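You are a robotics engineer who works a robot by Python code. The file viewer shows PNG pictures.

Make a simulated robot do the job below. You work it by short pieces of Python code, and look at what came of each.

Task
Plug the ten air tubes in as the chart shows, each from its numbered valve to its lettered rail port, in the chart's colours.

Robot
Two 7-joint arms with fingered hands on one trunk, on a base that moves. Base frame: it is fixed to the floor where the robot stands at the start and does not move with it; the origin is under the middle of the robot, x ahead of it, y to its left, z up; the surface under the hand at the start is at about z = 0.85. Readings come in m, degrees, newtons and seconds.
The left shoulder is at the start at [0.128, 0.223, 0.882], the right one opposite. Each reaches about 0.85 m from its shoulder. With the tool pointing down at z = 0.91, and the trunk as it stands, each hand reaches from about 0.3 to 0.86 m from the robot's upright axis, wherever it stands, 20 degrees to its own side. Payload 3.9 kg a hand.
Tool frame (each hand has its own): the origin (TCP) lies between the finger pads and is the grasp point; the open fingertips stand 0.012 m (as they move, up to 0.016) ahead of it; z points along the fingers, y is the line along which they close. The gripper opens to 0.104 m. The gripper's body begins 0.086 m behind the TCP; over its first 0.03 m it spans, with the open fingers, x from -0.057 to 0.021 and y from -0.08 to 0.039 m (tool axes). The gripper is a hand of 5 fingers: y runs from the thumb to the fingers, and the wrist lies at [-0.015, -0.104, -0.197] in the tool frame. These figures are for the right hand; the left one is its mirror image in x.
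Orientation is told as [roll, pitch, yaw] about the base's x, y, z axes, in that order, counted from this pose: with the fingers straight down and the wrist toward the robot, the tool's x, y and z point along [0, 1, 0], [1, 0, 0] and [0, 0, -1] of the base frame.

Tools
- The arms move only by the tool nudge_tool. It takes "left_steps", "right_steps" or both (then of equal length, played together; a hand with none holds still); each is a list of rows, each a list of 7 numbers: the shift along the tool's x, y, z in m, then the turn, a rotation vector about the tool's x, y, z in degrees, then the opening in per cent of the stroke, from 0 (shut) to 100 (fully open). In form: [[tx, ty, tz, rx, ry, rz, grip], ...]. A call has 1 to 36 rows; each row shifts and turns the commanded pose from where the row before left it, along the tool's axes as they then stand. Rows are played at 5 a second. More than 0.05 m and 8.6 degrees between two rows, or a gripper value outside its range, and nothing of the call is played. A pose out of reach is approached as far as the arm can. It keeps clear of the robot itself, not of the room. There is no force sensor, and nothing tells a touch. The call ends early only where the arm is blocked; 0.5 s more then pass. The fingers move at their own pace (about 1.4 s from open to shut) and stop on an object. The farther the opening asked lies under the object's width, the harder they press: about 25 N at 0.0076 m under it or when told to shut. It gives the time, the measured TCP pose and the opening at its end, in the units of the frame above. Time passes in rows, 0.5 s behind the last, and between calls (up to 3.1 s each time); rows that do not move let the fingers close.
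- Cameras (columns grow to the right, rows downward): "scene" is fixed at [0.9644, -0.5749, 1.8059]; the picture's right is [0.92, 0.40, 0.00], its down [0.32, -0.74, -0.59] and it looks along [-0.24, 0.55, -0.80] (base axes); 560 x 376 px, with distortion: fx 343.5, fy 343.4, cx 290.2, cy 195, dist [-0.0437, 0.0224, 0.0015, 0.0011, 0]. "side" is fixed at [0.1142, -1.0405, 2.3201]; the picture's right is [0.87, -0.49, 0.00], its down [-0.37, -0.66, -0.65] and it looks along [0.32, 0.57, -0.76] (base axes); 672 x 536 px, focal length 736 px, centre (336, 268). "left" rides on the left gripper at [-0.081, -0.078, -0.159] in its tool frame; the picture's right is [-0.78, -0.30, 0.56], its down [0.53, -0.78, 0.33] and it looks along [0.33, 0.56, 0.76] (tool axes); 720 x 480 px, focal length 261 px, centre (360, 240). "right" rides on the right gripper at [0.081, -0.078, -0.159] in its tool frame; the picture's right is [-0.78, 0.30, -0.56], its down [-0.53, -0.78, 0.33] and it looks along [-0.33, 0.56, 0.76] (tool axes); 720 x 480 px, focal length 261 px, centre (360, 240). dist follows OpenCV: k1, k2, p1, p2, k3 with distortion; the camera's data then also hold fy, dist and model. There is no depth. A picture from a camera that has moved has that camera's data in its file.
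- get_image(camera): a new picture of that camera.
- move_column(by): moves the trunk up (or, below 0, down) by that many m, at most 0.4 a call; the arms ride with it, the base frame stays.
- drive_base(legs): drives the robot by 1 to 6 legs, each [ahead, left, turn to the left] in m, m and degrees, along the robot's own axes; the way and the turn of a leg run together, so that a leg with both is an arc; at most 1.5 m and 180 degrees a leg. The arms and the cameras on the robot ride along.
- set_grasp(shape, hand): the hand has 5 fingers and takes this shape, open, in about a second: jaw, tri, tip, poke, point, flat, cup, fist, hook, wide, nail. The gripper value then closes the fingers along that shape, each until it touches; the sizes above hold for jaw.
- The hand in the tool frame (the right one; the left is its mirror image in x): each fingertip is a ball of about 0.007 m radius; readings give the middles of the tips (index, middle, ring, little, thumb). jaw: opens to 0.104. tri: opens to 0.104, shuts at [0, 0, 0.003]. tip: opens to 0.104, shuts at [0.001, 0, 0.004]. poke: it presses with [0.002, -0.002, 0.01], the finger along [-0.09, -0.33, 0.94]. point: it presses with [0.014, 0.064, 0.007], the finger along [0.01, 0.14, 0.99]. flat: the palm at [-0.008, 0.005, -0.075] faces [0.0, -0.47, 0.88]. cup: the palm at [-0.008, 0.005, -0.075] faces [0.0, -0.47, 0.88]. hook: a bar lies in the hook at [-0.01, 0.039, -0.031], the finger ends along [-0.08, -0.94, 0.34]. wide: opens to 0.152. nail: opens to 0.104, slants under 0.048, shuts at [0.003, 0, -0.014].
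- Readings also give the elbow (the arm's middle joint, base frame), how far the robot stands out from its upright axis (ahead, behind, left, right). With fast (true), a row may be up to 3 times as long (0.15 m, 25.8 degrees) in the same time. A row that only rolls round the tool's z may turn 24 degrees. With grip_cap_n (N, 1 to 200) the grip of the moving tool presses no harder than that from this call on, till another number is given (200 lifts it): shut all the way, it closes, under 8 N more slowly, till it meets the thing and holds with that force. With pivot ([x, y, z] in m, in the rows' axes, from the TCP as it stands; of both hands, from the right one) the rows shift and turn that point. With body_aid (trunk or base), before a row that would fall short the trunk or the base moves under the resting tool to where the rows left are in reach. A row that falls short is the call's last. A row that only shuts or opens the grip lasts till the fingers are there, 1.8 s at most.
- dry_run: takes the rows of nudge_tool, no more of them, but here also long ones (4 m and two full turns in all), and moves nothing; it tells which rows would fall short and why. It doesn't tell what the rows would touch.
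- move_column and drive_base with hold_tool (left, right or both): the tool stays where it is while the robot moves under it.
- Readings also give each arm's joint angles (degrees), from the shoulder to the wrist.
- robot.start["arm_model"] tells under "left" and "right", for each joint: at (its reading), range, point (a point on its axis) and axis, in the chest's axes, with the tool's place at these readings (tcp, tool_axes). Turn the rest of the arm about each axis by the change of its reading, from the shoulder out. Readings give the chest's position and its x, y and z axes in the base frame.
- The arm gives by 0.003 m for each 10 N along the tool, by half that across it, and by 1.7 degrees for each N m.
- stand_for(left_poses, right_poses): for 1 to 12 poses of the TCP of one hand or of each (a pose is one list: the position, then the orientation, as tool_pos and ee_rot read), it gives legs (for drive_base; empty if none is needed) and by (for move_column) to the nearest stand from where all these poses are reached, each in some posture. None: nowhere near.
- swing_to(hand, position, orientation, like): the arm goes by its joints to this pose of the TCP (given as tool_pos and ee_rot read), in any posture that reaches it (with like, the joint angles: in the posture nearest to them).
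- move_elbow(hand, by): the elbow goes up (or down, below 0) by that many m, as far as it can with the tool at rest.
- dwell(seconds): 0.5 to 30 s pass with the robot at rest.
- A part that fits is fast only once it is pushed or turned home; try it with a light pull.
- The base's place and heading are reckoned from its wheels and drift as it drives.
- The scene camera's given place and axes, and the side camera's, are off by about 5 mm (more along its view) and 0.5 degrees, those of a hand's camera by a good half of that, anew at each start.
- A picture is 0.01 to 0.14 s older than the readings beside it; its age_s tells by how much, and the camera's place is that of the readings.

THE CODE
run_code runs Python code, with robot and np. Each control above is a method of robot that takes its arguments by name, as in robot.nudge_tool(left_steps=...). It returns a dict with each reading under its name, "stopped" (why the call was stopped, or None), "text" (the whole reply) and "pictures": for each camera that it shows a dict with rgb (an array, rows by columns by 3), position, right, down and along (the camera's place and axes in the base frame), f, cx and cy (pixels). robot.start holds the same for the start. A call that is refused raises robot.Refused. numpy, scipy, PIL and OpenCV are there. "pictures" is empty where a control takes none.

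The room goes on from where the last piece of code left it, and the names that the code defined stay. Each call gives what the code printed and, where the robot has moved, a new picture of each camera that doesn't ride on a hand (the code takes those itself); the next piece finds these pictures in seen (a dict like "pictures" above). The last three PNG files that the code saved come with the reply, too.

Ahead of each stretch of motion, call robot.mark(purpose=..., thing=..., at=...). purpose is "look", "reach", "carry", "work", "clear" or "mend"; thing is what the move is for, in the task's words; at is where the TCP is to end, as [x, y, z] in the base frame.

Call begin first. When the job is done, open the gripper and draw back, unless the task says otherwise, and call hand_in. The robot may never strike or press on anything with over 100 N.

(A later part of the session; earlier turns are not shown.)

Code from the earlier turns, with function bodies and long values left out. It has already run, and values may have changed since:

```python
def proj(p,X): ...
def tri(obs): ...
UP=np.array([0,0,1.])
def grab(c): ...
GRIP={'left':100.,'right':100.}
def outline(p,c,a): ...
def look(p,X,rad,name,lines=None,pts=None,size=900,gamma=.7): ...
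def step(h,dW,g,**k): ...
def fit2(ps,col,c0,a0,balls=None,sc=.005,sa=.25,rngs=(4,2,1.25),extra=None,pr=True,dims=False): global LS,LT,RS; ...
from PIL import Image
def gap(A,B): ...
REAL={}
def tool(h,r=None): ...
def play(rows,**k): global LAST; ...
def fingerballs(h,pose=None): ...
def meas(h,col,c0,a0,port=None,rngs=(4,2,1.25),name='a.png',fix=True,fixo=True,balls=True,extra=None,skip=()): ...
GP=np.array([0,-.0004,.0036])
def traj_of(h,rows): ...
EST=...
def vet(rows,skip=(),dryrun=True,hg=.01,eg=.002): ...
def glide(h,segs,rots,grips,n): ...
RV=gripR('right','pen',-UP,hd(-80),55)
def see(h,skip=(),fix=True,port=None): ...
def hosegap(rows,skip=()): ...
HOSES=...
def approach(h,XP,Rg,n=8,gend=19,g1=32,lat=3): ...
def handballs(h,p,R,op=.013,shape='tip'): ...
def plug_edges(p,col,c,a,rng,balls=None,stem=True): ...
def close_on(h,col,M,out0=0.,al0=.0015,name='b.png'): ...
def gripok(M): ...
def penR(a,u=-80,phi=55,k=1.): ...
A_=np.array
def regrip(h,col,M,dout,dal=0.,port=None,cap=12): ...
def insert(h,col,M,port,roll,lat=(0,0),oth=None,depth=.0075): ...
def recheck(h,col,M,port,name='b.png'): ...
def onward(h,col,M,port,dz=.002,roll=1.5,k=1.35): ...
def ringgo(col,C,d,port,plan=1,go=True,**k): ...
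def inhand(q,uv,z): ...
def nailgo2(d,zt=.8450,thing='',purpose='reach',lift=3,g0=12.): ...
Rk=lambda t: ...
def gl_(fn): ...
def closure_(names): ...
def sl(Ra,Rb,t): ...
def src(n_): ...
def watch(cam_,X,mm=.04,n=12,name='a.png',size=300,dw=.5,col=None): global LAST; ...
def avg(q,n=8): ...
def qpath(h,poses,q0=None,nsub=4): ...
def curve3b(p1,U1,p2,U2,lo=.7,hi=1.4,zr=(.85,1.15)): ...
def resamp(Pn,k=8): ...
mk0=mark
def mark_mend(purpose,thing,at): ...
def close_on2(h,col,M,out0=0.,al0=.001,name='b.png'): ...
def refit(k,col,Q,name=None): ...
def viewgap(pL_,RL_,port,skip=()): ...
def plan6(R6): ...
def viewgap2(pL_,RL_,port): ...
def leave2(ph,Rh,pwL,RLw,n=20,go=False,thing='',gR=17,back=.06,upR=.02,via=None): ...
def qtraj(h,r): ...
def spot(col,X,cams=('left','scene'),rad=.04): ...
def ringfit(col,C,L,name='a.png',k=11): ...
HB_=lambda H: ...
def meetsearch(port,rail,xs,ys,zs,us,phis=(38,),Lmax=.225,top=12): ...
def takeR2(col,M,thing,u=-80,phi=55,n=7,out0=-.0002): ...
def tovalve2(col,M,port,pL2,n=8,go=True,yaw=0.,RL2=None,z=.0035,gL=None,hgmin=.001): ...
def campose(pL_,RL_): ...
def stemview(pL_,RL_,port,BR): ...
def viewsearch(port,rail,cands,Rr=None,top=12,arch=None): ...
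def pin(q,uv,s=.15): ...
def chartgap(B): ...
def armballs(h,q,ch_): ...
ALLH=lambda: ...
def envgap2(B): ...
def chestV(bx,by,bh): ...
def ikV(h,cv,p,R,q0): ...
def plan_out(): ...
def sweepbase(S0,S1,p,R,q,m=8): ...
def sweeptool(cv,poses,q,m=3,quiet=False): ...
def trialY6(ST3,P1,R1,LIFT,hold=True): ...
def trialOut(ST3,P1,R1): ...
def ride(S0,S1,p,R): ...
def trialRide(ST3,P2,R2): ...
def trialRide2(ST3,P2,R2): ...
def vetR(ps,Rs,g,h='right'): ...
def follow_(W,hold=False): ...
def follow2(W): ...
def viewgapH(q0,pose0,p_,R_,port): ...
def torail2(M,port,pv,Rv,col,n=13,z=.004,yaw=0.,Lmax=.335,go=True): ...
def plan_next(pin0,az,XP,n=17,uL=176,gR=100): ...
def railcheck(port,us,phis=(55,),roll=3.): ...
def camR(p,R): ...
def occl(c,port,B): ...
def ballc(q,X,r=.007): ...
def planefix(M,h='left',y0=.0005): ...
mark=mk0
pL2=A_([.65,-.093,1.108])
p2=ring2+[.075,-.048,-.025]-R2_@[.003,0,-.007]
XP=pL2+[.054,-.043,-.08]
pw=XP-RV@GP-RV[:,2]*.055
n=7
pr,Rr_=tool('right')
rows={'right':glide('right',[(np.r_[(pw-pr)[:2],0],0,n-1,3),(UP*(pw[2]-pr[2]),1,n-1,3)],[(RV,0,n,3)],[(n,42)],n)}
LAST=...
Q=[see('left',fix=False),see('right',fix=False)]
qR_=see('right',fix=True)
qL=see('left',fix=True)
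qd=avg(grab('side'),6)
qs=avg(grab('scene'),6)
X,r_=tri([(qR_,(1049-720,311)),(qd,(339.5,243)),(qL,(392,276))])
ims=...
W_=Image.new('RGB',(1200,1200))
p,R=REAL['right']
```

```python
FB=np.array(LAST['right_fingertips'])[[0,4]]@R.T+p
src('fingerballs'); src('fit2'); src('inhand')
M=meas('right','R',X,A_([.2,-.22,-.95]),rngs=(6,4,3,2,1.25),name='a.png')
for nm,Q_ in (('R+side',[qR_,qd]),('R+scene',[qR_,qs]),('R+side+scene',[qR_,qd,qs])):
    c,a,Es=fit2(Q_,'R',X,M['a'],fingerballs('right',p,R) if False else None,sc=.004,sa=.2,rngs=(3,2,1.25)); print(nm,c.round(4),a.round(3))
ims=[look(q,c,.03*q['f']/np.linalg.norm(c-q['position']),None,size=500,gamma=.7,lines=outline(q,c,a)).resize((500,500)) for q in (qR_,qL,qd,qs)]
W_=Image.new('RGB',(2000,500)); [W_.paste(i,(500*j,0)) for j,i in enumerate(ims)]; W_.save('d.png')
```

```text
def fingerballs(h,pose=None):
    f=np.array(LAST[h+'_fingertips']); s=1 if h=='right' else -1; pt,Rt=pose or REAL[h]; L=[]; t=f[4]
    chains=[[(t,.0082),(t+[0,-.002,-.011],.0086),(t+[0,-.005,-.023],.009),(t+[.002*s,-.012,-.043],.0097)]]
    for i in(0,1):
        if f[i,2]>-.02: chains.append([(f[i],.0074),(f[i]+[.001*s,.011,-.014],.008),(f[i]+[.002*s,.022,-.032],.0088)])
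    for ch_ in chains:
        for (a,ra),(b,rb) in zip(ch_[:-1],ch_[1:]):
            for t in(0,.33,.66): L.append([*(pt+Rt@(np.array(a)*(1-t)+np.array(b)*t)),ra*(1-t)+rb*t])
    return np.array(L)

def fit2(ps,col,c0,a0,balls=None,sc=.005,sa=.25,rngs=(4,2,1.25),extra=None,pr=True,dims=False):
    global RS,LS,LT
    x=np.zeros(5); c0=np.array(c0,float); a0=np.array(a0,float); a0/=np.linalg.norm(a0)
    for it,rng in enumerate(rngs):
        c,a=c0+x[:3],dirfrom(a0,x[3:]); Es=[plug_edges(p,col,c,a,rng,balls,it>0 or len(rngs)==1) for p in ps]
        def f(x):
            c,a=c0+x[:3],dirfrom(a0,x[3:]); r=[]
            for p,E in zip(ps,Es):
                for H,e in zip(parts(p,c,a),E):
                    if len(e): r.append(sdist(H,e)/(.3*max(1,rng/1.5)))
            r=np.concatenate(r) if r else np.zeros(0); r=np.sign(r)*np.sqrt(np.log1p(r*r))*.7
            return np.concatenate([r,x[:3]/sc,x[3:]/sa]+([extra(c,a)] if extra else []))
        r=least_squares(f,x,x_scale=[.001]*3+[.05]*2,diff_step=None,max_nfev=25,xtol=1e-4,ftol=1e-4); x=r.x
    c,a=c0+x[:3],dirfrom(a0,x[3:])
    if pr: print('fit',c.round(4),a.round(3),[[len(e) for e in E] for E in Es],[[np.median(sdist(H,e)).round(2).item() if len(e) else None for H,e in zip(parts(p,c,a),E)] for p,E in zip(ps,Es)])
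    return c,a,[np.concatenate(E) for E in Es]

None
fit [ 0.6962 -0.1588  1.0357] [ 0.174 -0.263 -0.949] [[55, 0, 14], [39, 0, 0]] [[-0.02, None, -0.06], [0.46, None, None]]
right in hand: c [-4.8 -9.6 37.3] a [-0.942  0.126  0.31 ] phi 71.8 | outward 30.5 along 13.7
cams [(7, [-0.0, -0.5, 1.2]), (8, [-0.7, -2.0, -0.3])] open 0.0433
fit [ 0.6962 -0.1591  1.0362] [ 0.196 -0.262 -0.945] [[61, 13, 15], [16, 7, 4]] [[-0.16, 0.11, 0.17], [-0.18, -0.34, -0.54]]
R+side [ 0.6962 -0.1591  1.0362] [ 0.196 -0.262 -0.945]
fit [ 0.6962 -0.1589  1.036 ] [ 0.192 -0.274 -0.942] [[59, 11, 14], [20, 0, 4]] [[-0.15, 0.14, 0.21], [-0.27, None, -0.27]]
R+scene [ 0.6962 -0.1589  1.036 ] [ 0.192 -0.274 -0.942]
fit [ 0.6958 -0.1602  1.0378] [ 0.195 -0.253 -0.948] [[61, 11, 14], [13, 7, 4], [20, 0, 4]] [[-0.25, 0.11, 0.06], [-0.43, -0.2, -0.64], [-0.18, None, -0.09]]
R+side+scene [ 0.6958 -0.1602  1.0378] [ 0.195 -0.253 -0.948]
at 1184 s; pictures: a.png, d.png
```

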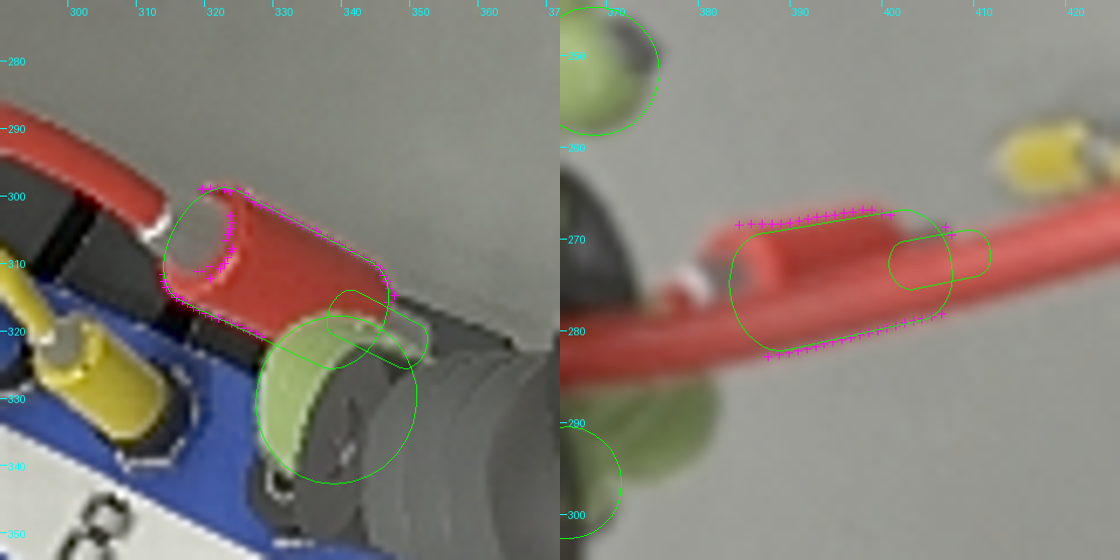

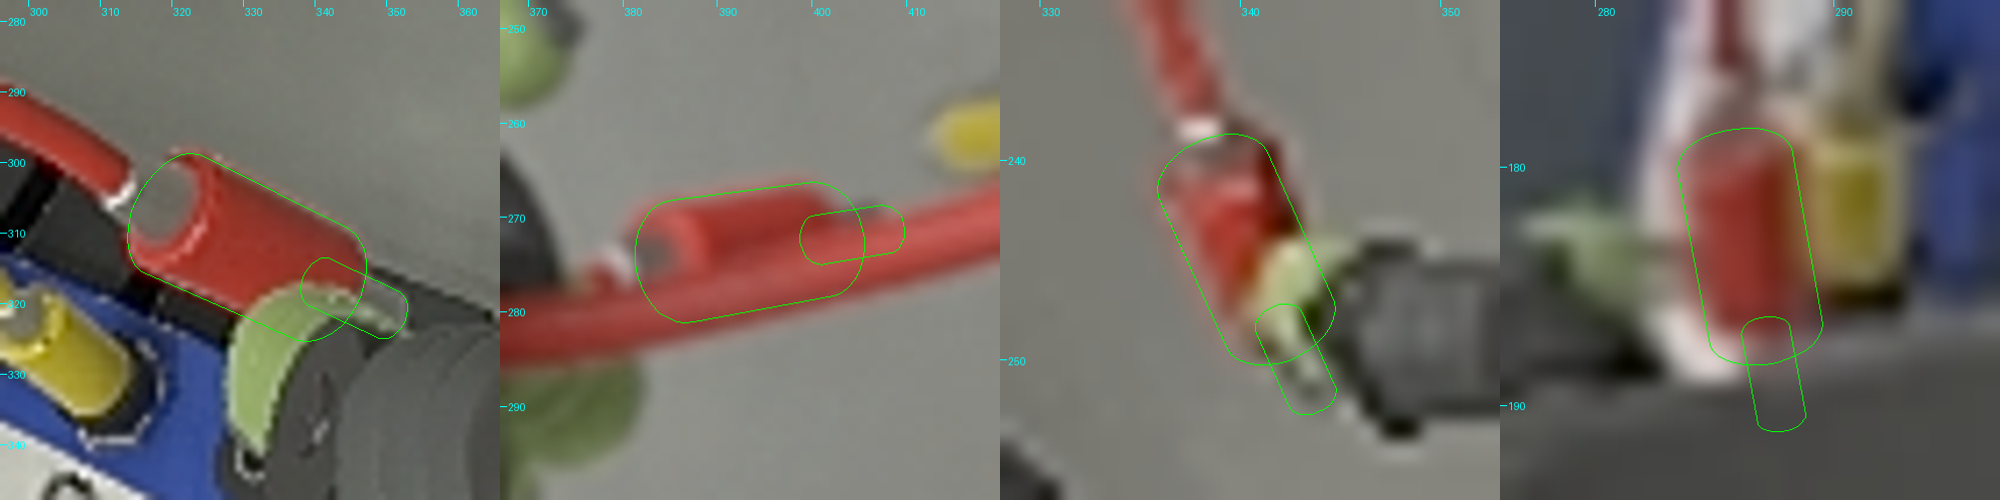

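```python
src('pin'); src('refit')
qLa=avg(qL,8); qRa=avg(qR_,8)
i1=look(qLa,c,20,None,size=1000,gamma=.8); i2=look(qRa,c,30,None,size=1000,gamma=.8)
W_=Image.new('RGB',(2000,1000)); [W_.paste(i.resize((1000,1000)),(1000*j,0)) for j,i in enumerate((i1,i2))]; W_.save('d.png')
```

```text
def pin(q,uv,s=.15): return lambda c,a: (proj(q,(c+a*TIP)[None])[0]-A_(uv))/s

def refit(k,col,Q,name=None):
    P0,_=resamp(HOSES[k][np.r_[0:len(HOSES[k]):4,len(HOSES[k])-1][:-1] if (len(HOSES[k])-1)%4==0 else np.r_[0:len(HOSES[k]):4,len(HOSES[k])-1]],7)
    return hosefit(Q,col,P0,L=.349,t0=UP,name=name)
at 1184 s; pictures: d.png
```

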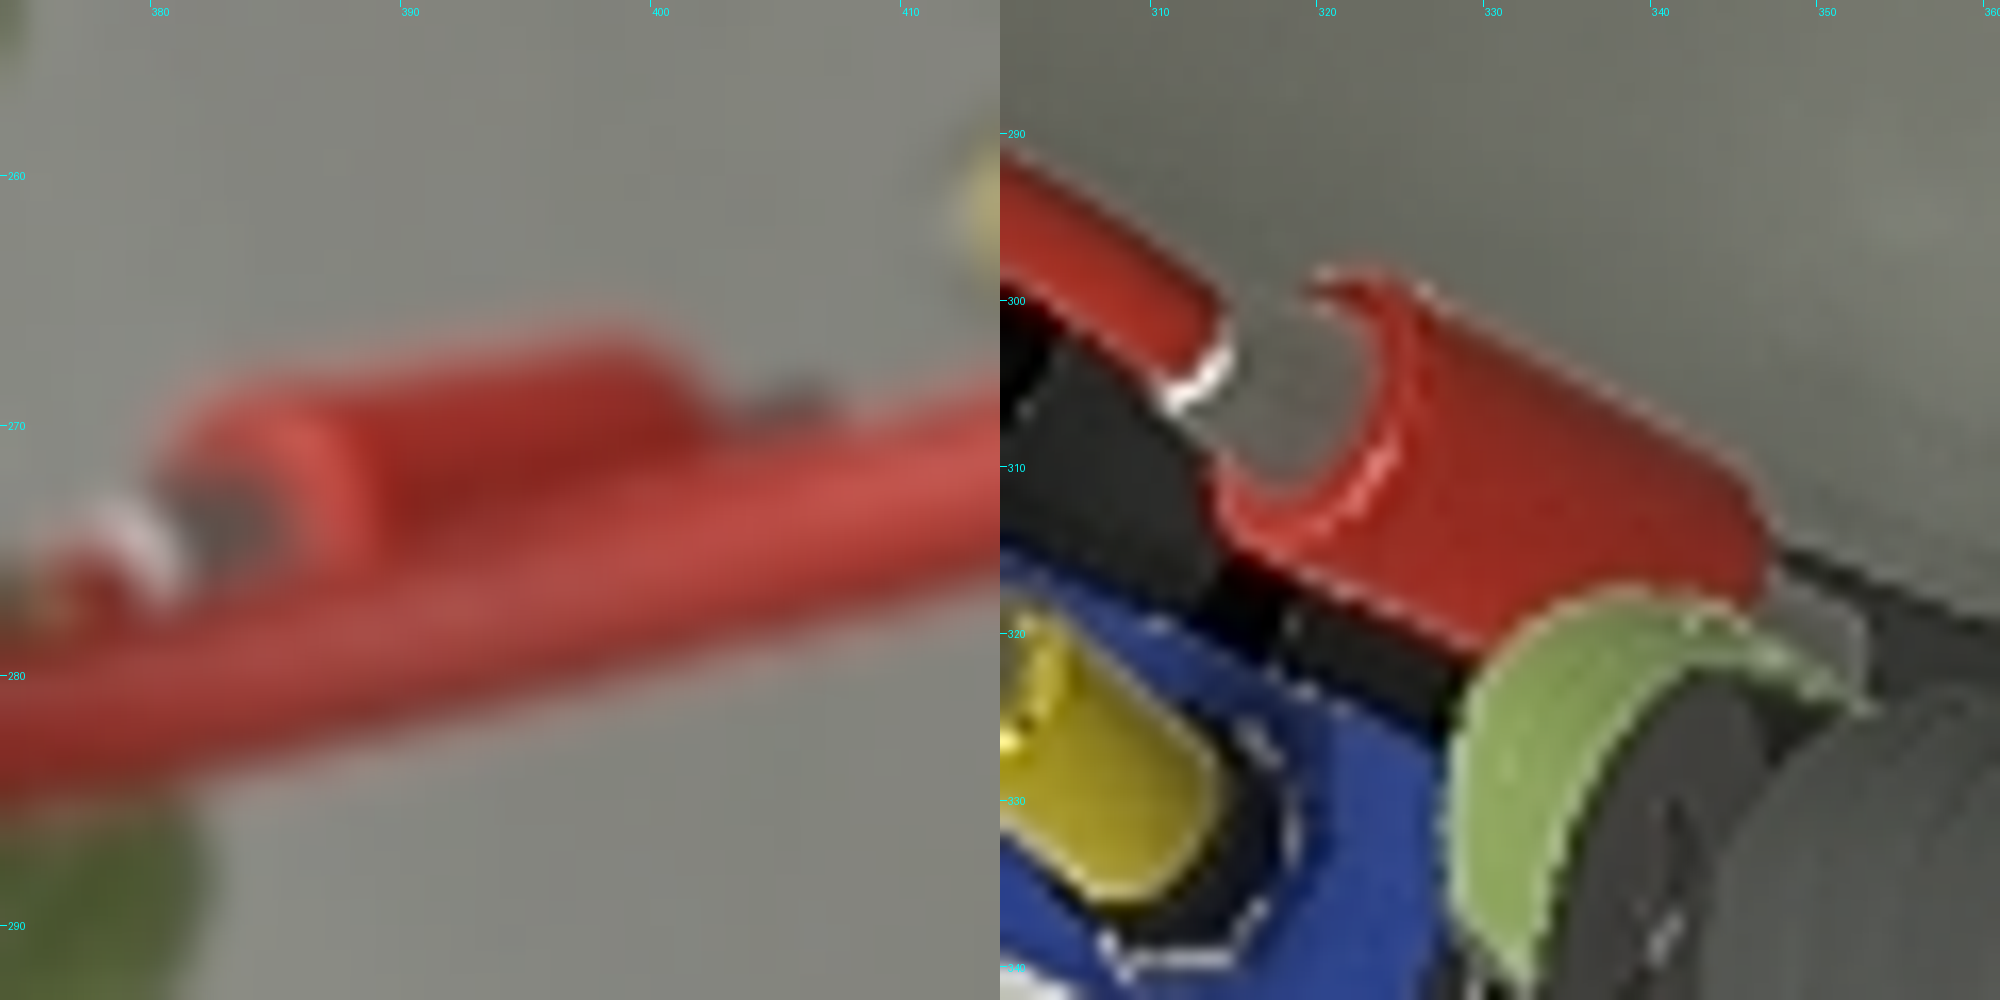

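View /workdir/runs/start0/d.png

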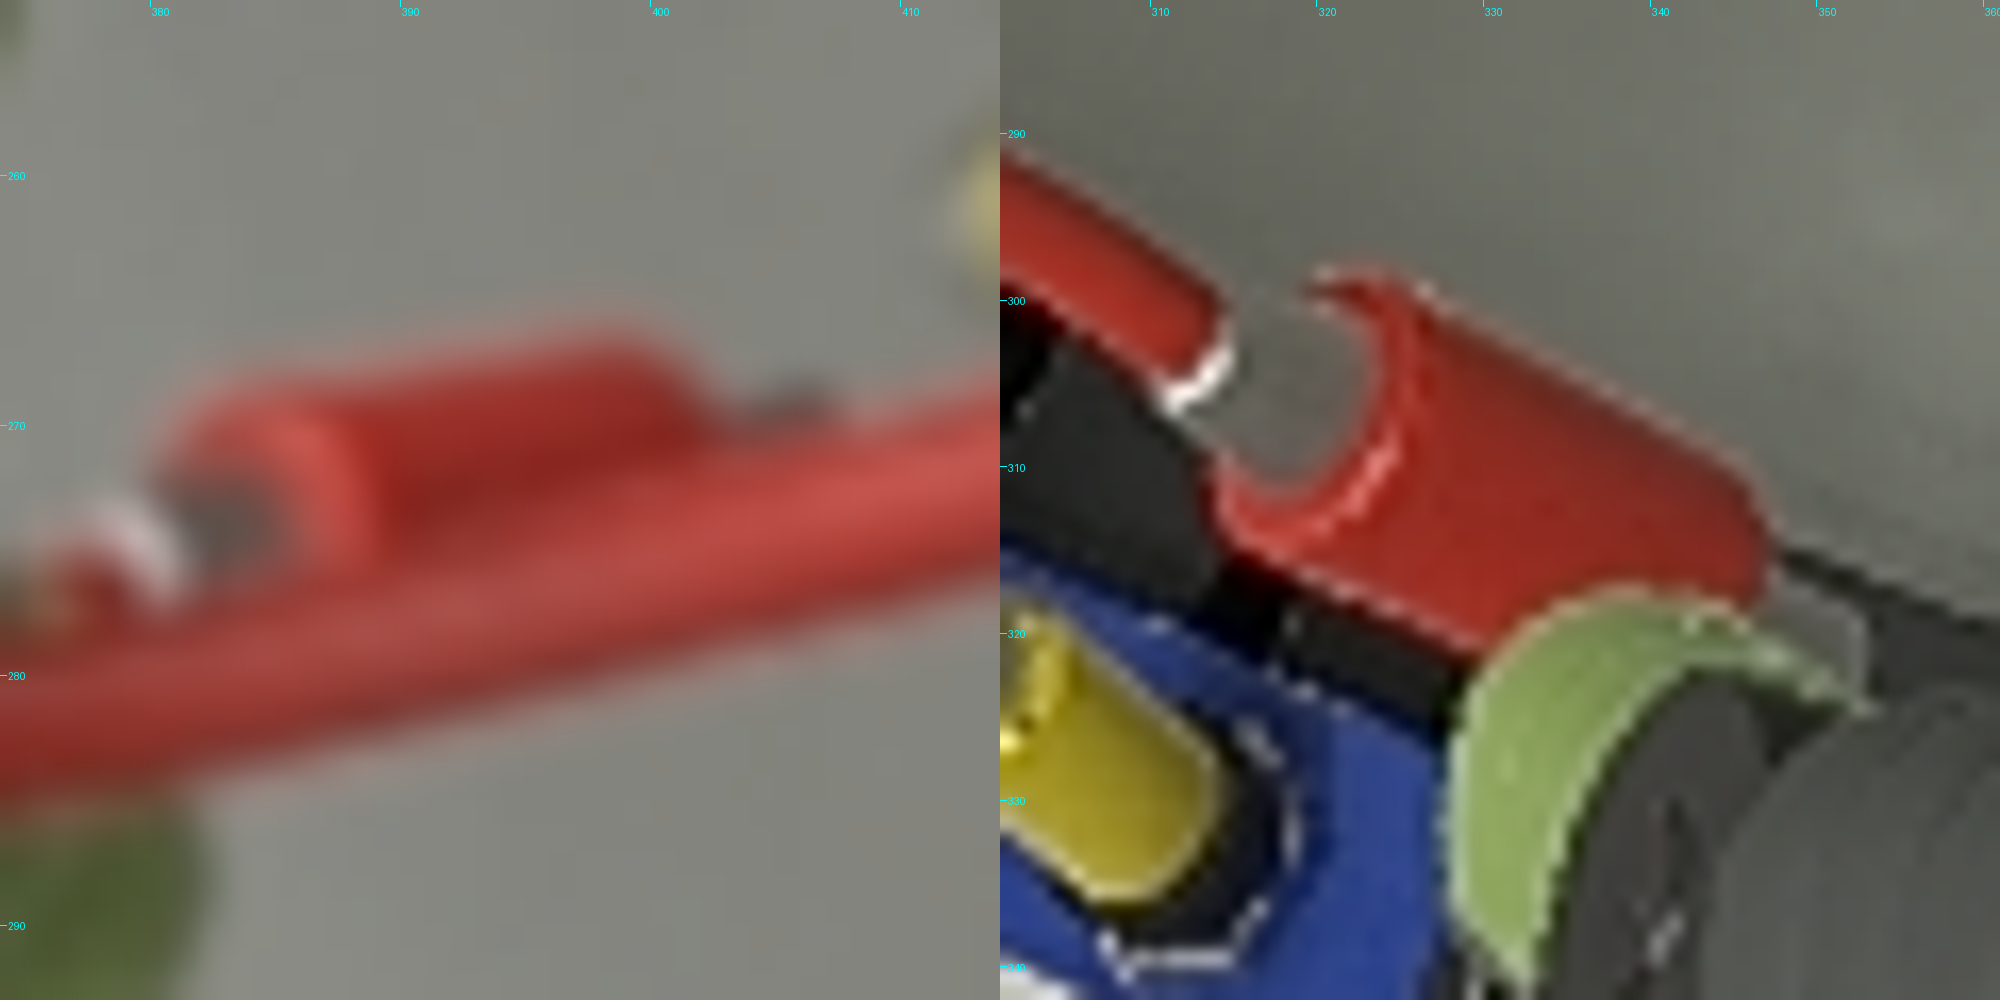

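```python
if 'plug_edges0' not in globals(): plug_edges0=plug_edges
MASK={}
def plug_edges(p,col,c,a,rng,balls,*k,**kw):
    E=plug_edges0(p,col,c,a,rng,balls,*k,**kw); m=MASK.get(p.get('cam'))
    return E if m is None else [e[m(e)] if len(e) else e for e in E]
MASK['left']=lambda e: e[:,1]<279+(e[:,0]-374)*(-11/40)-1.0
M=meas('right','R',A_([.6955,-.1608,1.039]),A_([.19,-.26,-.945]),rngs=(3,2,1.25),name='a.png')
```

```text
fit [ 0.6958 -0.1596  1.0372] [ 0.179 -0.235 -0.956] [[55, 0, 14], [20, 0, 0]] [[-0.08, None, -0.16], [-0.01, None, None]]
right in hand: c [ -4.  -10.1  35.8] a [-0.932  0.136  0.336] phi 70.2 | outward 29.0 along 13.2
cams [(7, [-0.0, -0.5, 1.2]), (8, [-0.7, -2.0, -0.3])] open 0.0433
at 1184 s; pictures: a.png
```

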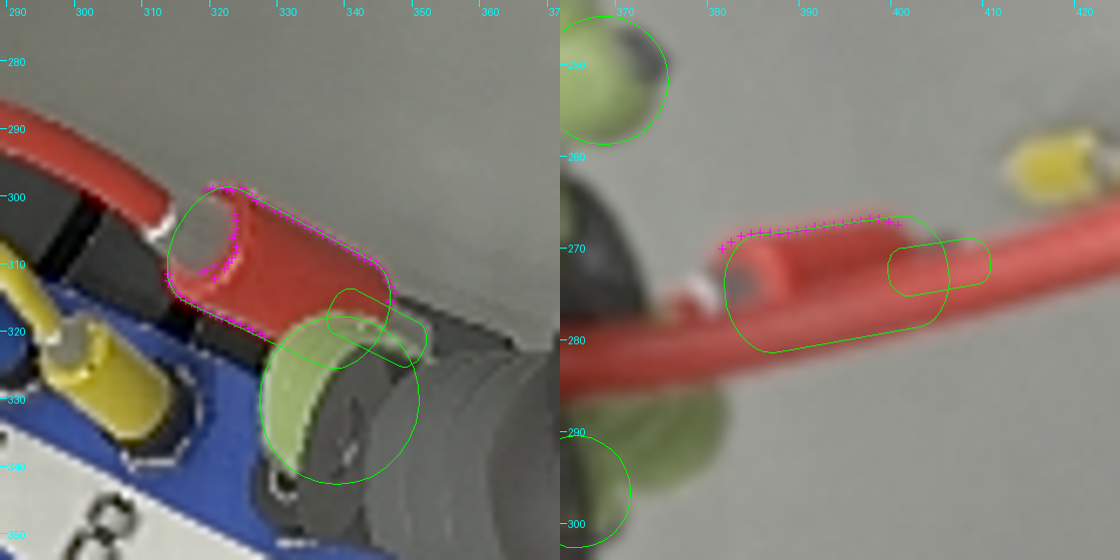

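```python
qLm=M['Q'][1]; uv0=proj(qLm,M['c'][None])[0]+[-1.9,.2]; print(uv0)
exL=lambda c,a: (proj(qLm,c[None])[0]-uv0)/A_([.08,.3])
M=meas('right','R',M['c'],M['a'],rngs=(3,2,1.25),name='a.png',extra=exL)
```

```text
[392.3873 273.9784]
fit [ 0.6955 -0.1599  1.0394] [ 0.191 -0.161 -0.968] [[54, 2, 14], [25, 0, 4]] [[-0.32, -0.33, -0.23], [-0.69, None, -1.14]]
right in hand: c [ -2.3 -10.5  34.3] a [-0.902  0.161  0.401] phi 66.0 | outward 27.1 along 12.7
cams [(7, [-0.0, -0.5, 1.2]), (8, [-0.7, -2.0, -0.3])] open 0.0433
at 1184 s; pictures: a.png
```

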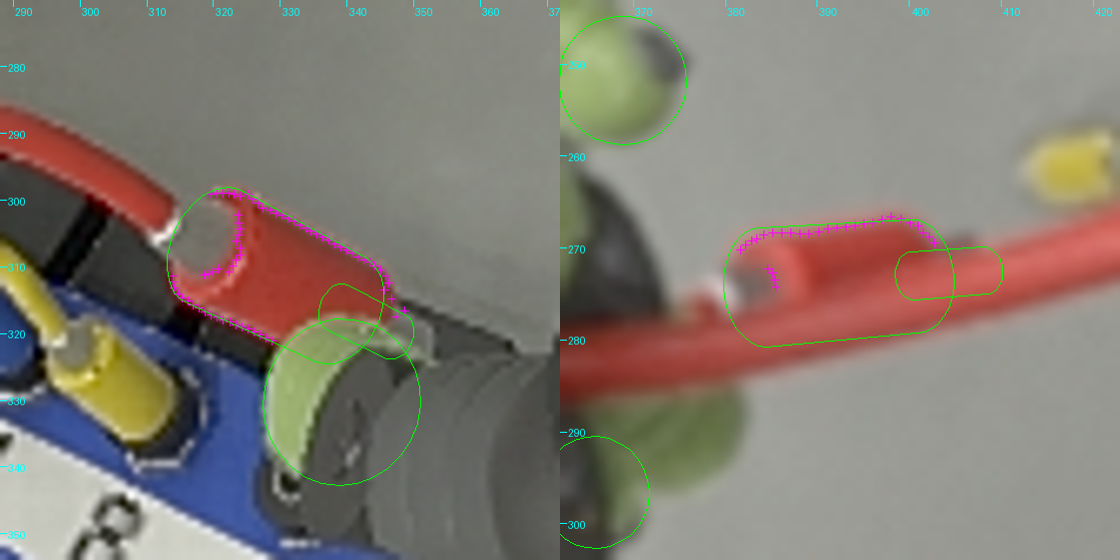

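```python
a9=A_([.19,-.28,-.94]); a9/=np.linalg.norm(a9); c9=A_([.6957,-.160,1.0385])
Rg=penR(a9,u=-80,phi=55); pe,rows=approach('right',c9,Rg,n=6,gend=20,g1=34,lat=3)
Tj=traj_of('right',rows['right']); ax=c9+np.outer(np.linspace(-.02,.0255,8),a9); PB=np.c_[ax,np.full(8,.007)]
print('plug gap',[round(float(gap(handballs('right',p,R,w[6]*.00104),PB)),3) for p,R,w in zip(*Tj,rows['right'])])
if vet(rows) and hosegap(rows)>.002:
    mark('reach','red tube, free plug',pe); play(rows); M=meas('right','R',c9,a9,rngs=(4,3,2,1.25),name='a.png')
```

```text
plug gap [0.017, 0.015, 0.011, 0.007, 0.004, 0.002]
6 rows; hands gap 0.071 at 3 env {'right': (0.106, 3)}
  right margin 22.0 joint 4 jump 14.0 min|q6| 19.0 err 0.0001 end [28, 70, -40, 122, 35, -43, 88] row max 0.013 7.4
  hoses {'right': (0.09, 3, '7')}
fit [ 0.6974 -0.1577  1.0359] [ 0.179 -0.231 -0.957] [[49, 0, 17], [21, 0, 0]] [[-0.25, None, -0.08], [0.02, None, None]]
right in hand: c [-1.3  0.7  8.8] a [-0.791 -0.003  0.612] phi 52.2 | outward 3.3 along 4.2
cams [(11, [0.7, -0.1, 1.0]), (8, [-0.7, -1.9, -0.3])] open 0.0194
at 1187 s; pictures: scene, side, a.png
```

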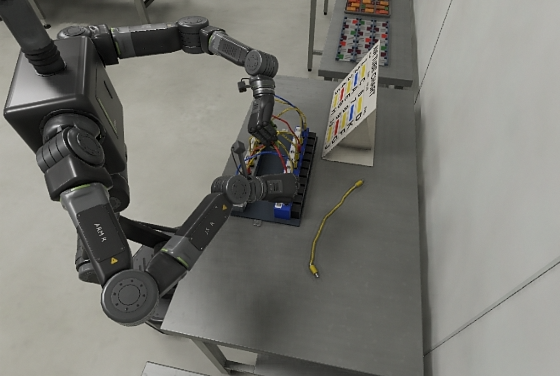

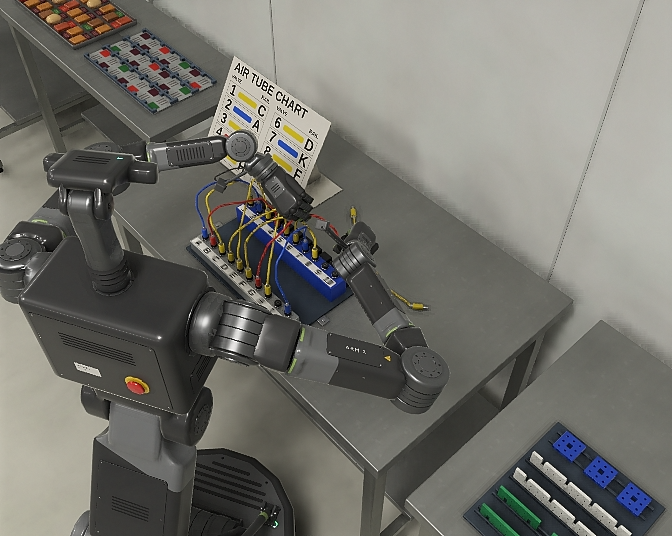

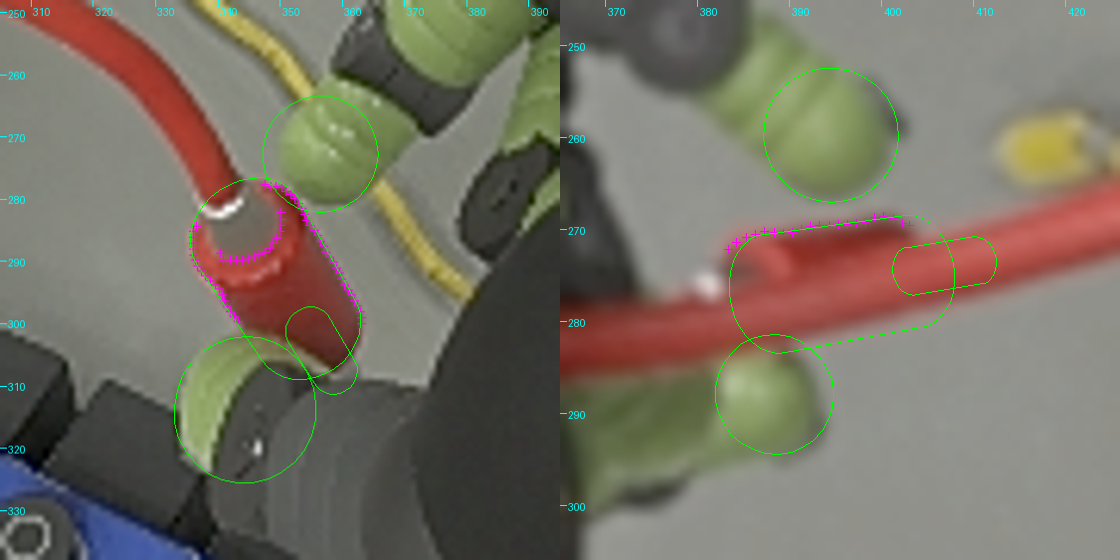

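```python
Ms=[]
for i in range(2):
    LAST=robot.dwell(seconds=(1.,.6)[i]); Ms.append(meas('right','R',M['c'],a9,rngs=(3,2,1.25),name='a.png'))
M=Ms[-1]; qR_,qL=M['Q'][:2]; qs=avg(grab('scene'),8); qd=avg(grab('side'),8); qLa=avg(qL,6); p,R=REAL['right']; F=np.array(LAST['right_fingertips'])[[0,4]]@R.T+p
ims=[look(q,M['c'],.028*q['f']/np.linalg.norm(M['c']-q['position']),None,size=700,gamma=.7,lines=outline(q,M['c'],M['a'])+[ballc(q,f_) for f_ in F]).resize((700,700)) for q in (qLa,qs,qd)]
W_=Image.new('RGB',(2100,700)); [W_.paste(i,(700*j,0)) for j,i in enumerate(ims)]; W_.save('d.png')
```

```text
fit [ 0.6975 -0.1577  1.0361] [ 0.174 -0.239 -0.955] [[54, 0, 17], [22, 0, 0]] [[-0.19, None, -0.12], [0.03, None, None]]
right in hand: c [-1.2  1.   8.6] a [-0.796 -0.008  0.606] phi 52.7 | outward 3.3 along 3.9
cams [(11, [0.7, -0.1, 0.9]), (8, [-0.7, -1.9, -0.3])] open 0.0223
fit [ 0.6975 -0.1575  1.0358] [ 0.175 -0.236 -0.956] [[54, 0, 16], [22, 0, 0]] [[-0.21, None, -0.1], [0.02, None, None]]
right in hand: c [-1.2  0.9  9. ] a [-0.794 -0.008  0.608] phi 52.5 | outward 3.5 along 4.2
cams [(11, [0.7, -0.1, 1.0]), (8, [-0.7, -1.9, -0.3])] open 0.0223
at 1189 s; pictures: scene, side, a.png
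```

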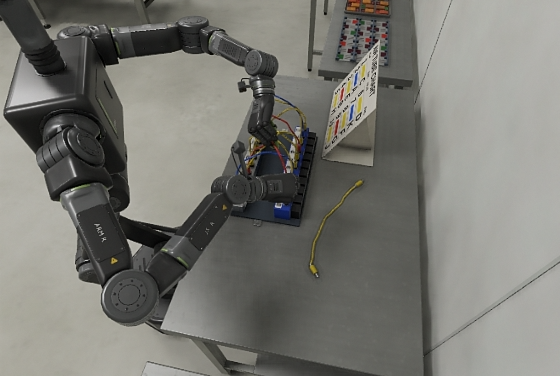

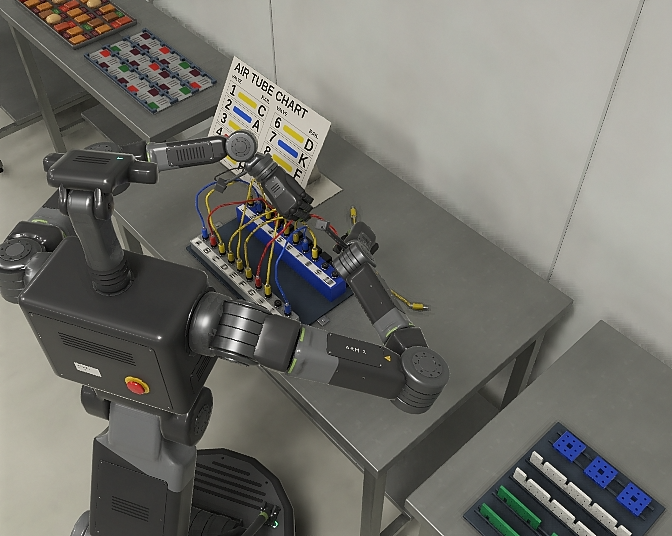

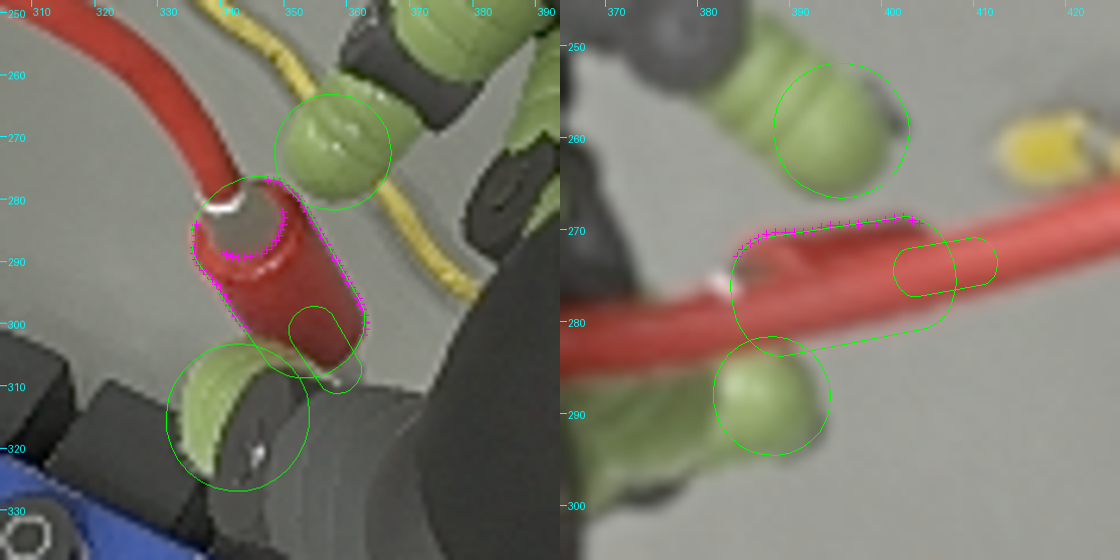

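```python
M=close_on('right','R',M,out0=-.001,al0=.001); print(gripok(M),np.array(LAST['right_fingertips'])[[0,4]].tolist())
for y0 in(-.0006,0.,.0006): planefix(M,h='right',y0=y0)
```

```text
shift [ 0.6  3.7 -4.2]
fit [ 0.6988 -0.1599  1.0358] [ 0.095 -0.339 -0.936] [[33, 0, 16], [6, 1, 0]] [[-0.05, None, 0.1], [-0.01, 0.14, None]]
right in hand: c [-2.8  1.   1.1] a [-0.844 -0.099  0.527] phi 58.0 | outward -3.6 along 0.8
cams [(11, [0.4, -0.3, 1.8]), (9, [-0.8, -1.3, 0.7])] open 0.0115
plug moved [ 1.2 -2.4  0. ]
False [[0.002, 0.0123, 0.003], [0.0012, -0.0104, 0.0024]]
on the pinch plane [-1.  -0.6 -2.2] outward -5.5 along -2.2
on the pinch plane [-1.7  0.  -1. ] outward -4.8 along -1.0
on the pinch plane [-2.3  0.6  0.2] outward -4.1 along 0.1
at 1192 s; pictures: scene, side, b.png
```

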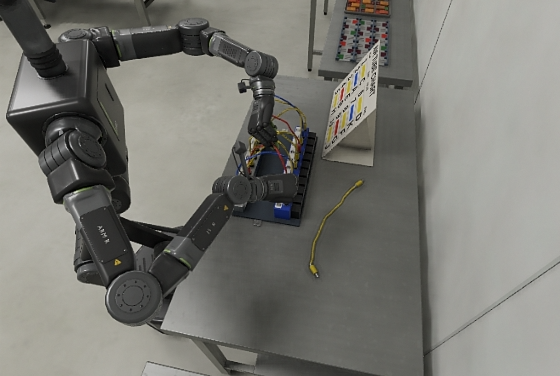

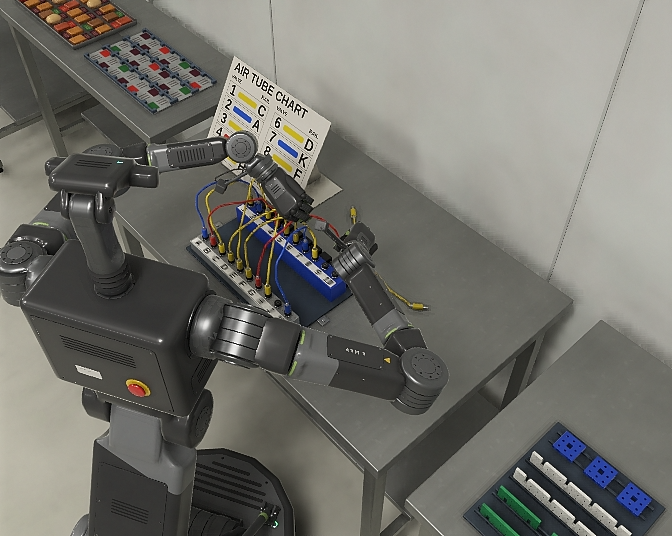

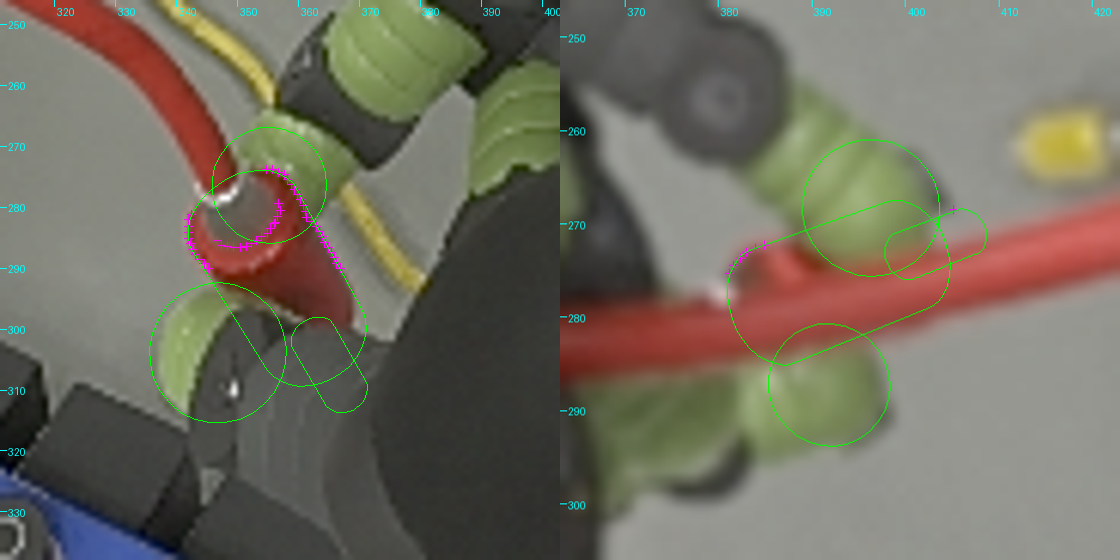

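```python
mark=mark_mend
pt,Rt=M['pose']; nn=np.cross(a9,Rt[:,1]); nn/=np.linalg.norm(nn); nn*=np.sign(nn@Rt[:,2])
mark('reach','red tube, free plug (regrip)',pt-nn*.002)
play({'right':[[0,0,0,0,0,0,19.],step('right',-nn*.002,19),step('right',(0,0,0),19)]},grip_cap_n=12)
LAST=robot.dwell(seconds=2.)
M=meas('right','R',A_([.6975,-.1576,1.036]),a9,rngs=(4,3,2,1.25),name='a.png')
LAST=robot.dwell(seconds=.7)
M=meas('right','R',M['c'],a9,rngs=(3,2,1.25),name='a.png'); print(np.array(LAST['right_fingertips'])[[0,4]].tolist())
```

```text
fit [ 0.6963 -0.1576  1.0316] [ 0.178 -0.225 -0.958] [[47, 0, 16], [21, 0, 0]] [[-0.15, None, -0.06], [-0.0, None, None]]
right in hand: c [-2.1 -1.1  7.6] a [-0.787 -0.003  0.616] phi 51.9 | outward 1.8 along 4.2
cams [(10, [-0.5, -0.1, 0.8]), (9, [-0.8, -1.3, 0.8])] open 0.0213
fit [ 0.6962 -0.1575  1.0316] [ 0.172 -0.224 -0.959] [[47, 0, 16], [20, 0, 0]] [[-0.16, None, -0.11], [0.03, None, None]]
right in hand: c [-2.1 -1.2  7.7] a [-0.786 -0.009  0.618] phi 51.8 | outward 1.9 along 4.1
cams [(10, [-0.5, -0.1, 0.7]), (9, [-0.8, -1.3, 0.8])] open 0.0213
[[0.0001, 0.0168, 0.0046], [-0.0006, -0.0178, 0.0026]]
at 1196 s; pictures: scene, side, a.png
```

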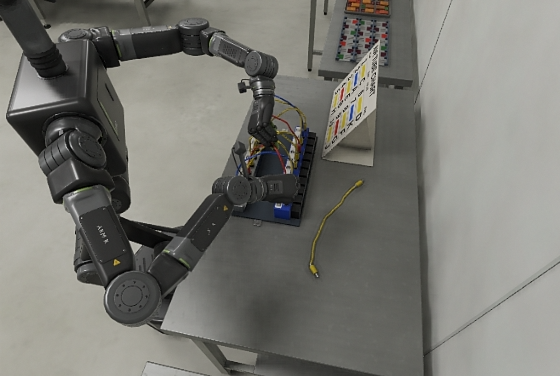

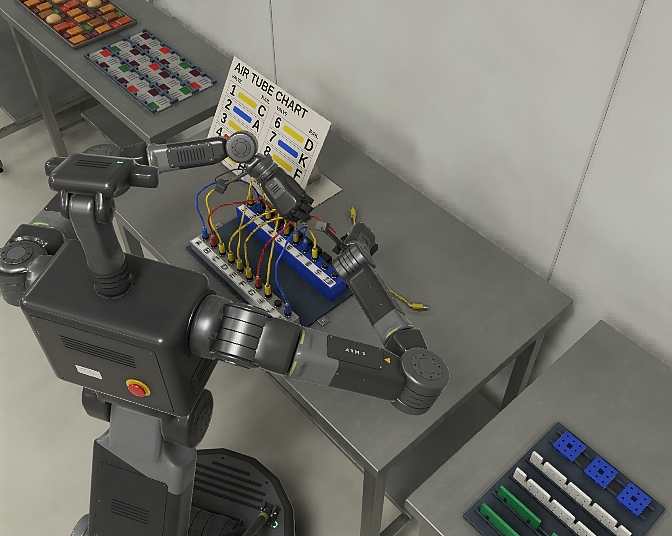

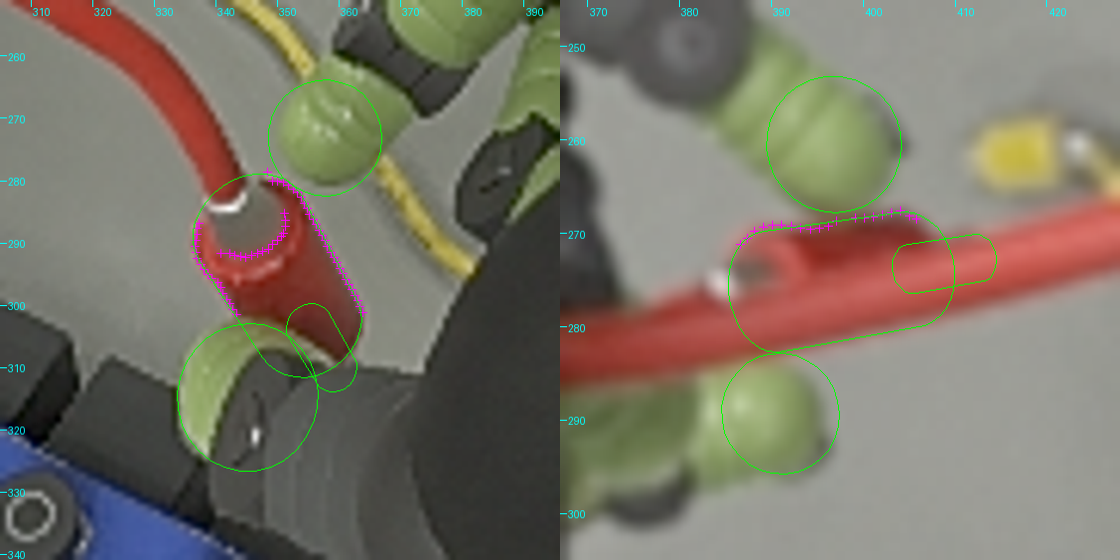

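```python
M=close_on('right','R',M,out0=.0003,al0=.001); print(gripok(M),np.array(LAST['right_fingertips'])[[0,4]].tolist())
for y0 in(-.0006,0.,.0006): planefix(M,h='right',y0=y0)
```

```text
shift [-0.7  0.7 -3.6]
fit [ 0.6965 -0.1572  1.0313] [ 0.09  -0.318 -0.944] [[25, 0, 16], [6, 0, 0]] [[-0.09, None, 0.03], [0.03, None, None]]
right in hand: c [-0.5 -0.   5. ] a [-0.831 -0.103  0.546] phi 56.7 | outward 0.9 along 1.2
cams [(10, [1.7, 0.1, -0.3]), (9, [-0.8, -1.3, 0.7])] open 0.0096
plug moved [ 0.3  0.2 -0.3]
True [[0.0012, 0.0109, 0.0035], [0.0, -0.0118, 0.003]]
on the pinch plane [ 0.1 -0.6  3.8] outward 0.2 along 0.0
on the pinch plane [-0.5  0.   5. ] outward 0.9 along 1.2
on the pinch plane [-1.2  0.6  6.3] outward 1.6 along 2.4
at 1198 s; pictures: scene, side, b.png
```

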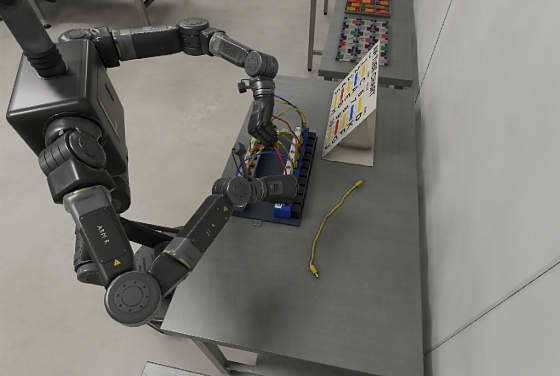

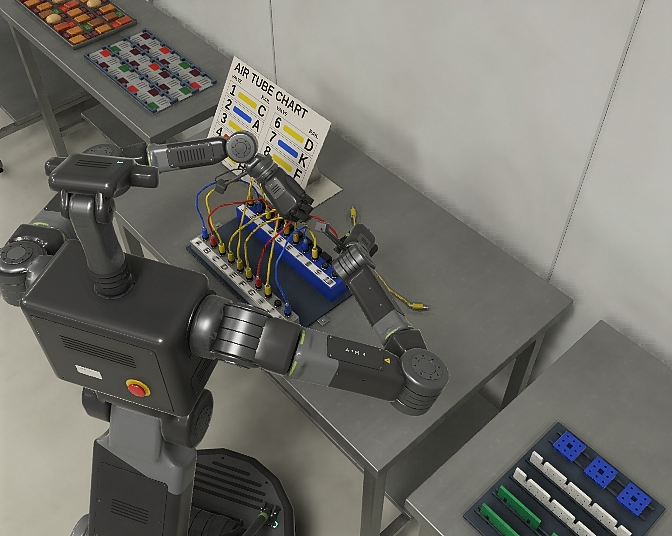

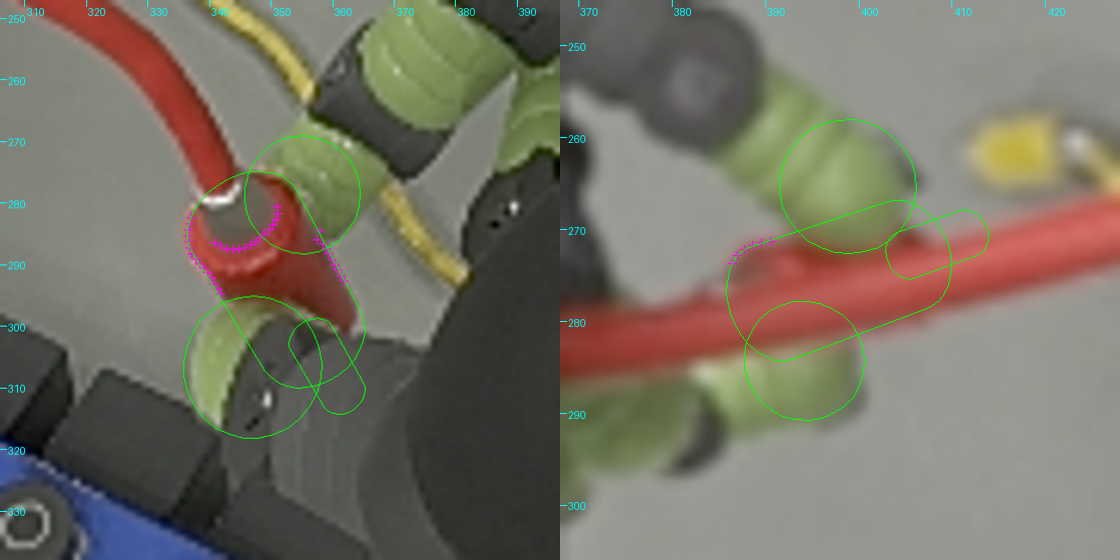

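```python
mark=mk0; MASK.clear()
aH=A_([-.792,-.015,.61]); aH/=np.linalg.norm(aH); M['H']=(A_([0,-.0003,.0046]),aH); p,R=M['pose']; M['c']=p+R@M['H'][0]; M['a']=R@aH; M0=M
for k,col in (('5','Y'),('7','B'),('8','Y')):
    Hn=refit(k,col,[M['Q'][0],M['Q'][1],grab('scene'),grab('side')],name=f'r{k}.png'); print(k,np.abs(Hn-HOSES[k]).max().round(3),Hn[::8].round(3).tolist()); globals()['Hn'+k]=Hn
```

```text
length 0.345 seen [23, 60, 44, 34]
5 0.004 [[0.537, -0.07, 0.934], [0.552, -0.062, 0.977], [0.578, -0.045, 1.012], [0.606, -0.027, 1.046], [0.64, -0.006, 1.069], [0.674, 0.02, 1.061], [0.688, 0.037, 1.02], [0.692, 0.043, 0.974]]
length 0.347 seen [40, 60, 36, 54]
7 0.005 [[0.537, -0.146, 0.934], [0.531, -0.129, 0.979], [0.543, -0.109, 1.02], [0.577, -0.091, 1.05], [0.621, -0.077, 1.061], [0.662, -0.066, 1.049], [0.683, -0.044, 1.016], [0.691, -0.033, 0.973]]
length 0.348 seen [33, 43, 26, 43]
8 0.009 [[0.537, 0.006, 0.934], [0.538, 0.01, 0.981], [0.547, 0.009, 1.027], [0.577, -0.0, 1.058], [0.622, -0.016, 1.066], [0.661, -0.036, 1.053], [0.688, -0.052, 1.018], [0.694, -0.065, 0.974]]
at 1198 s; pictures: r5.png, r7.png, r8.png
```

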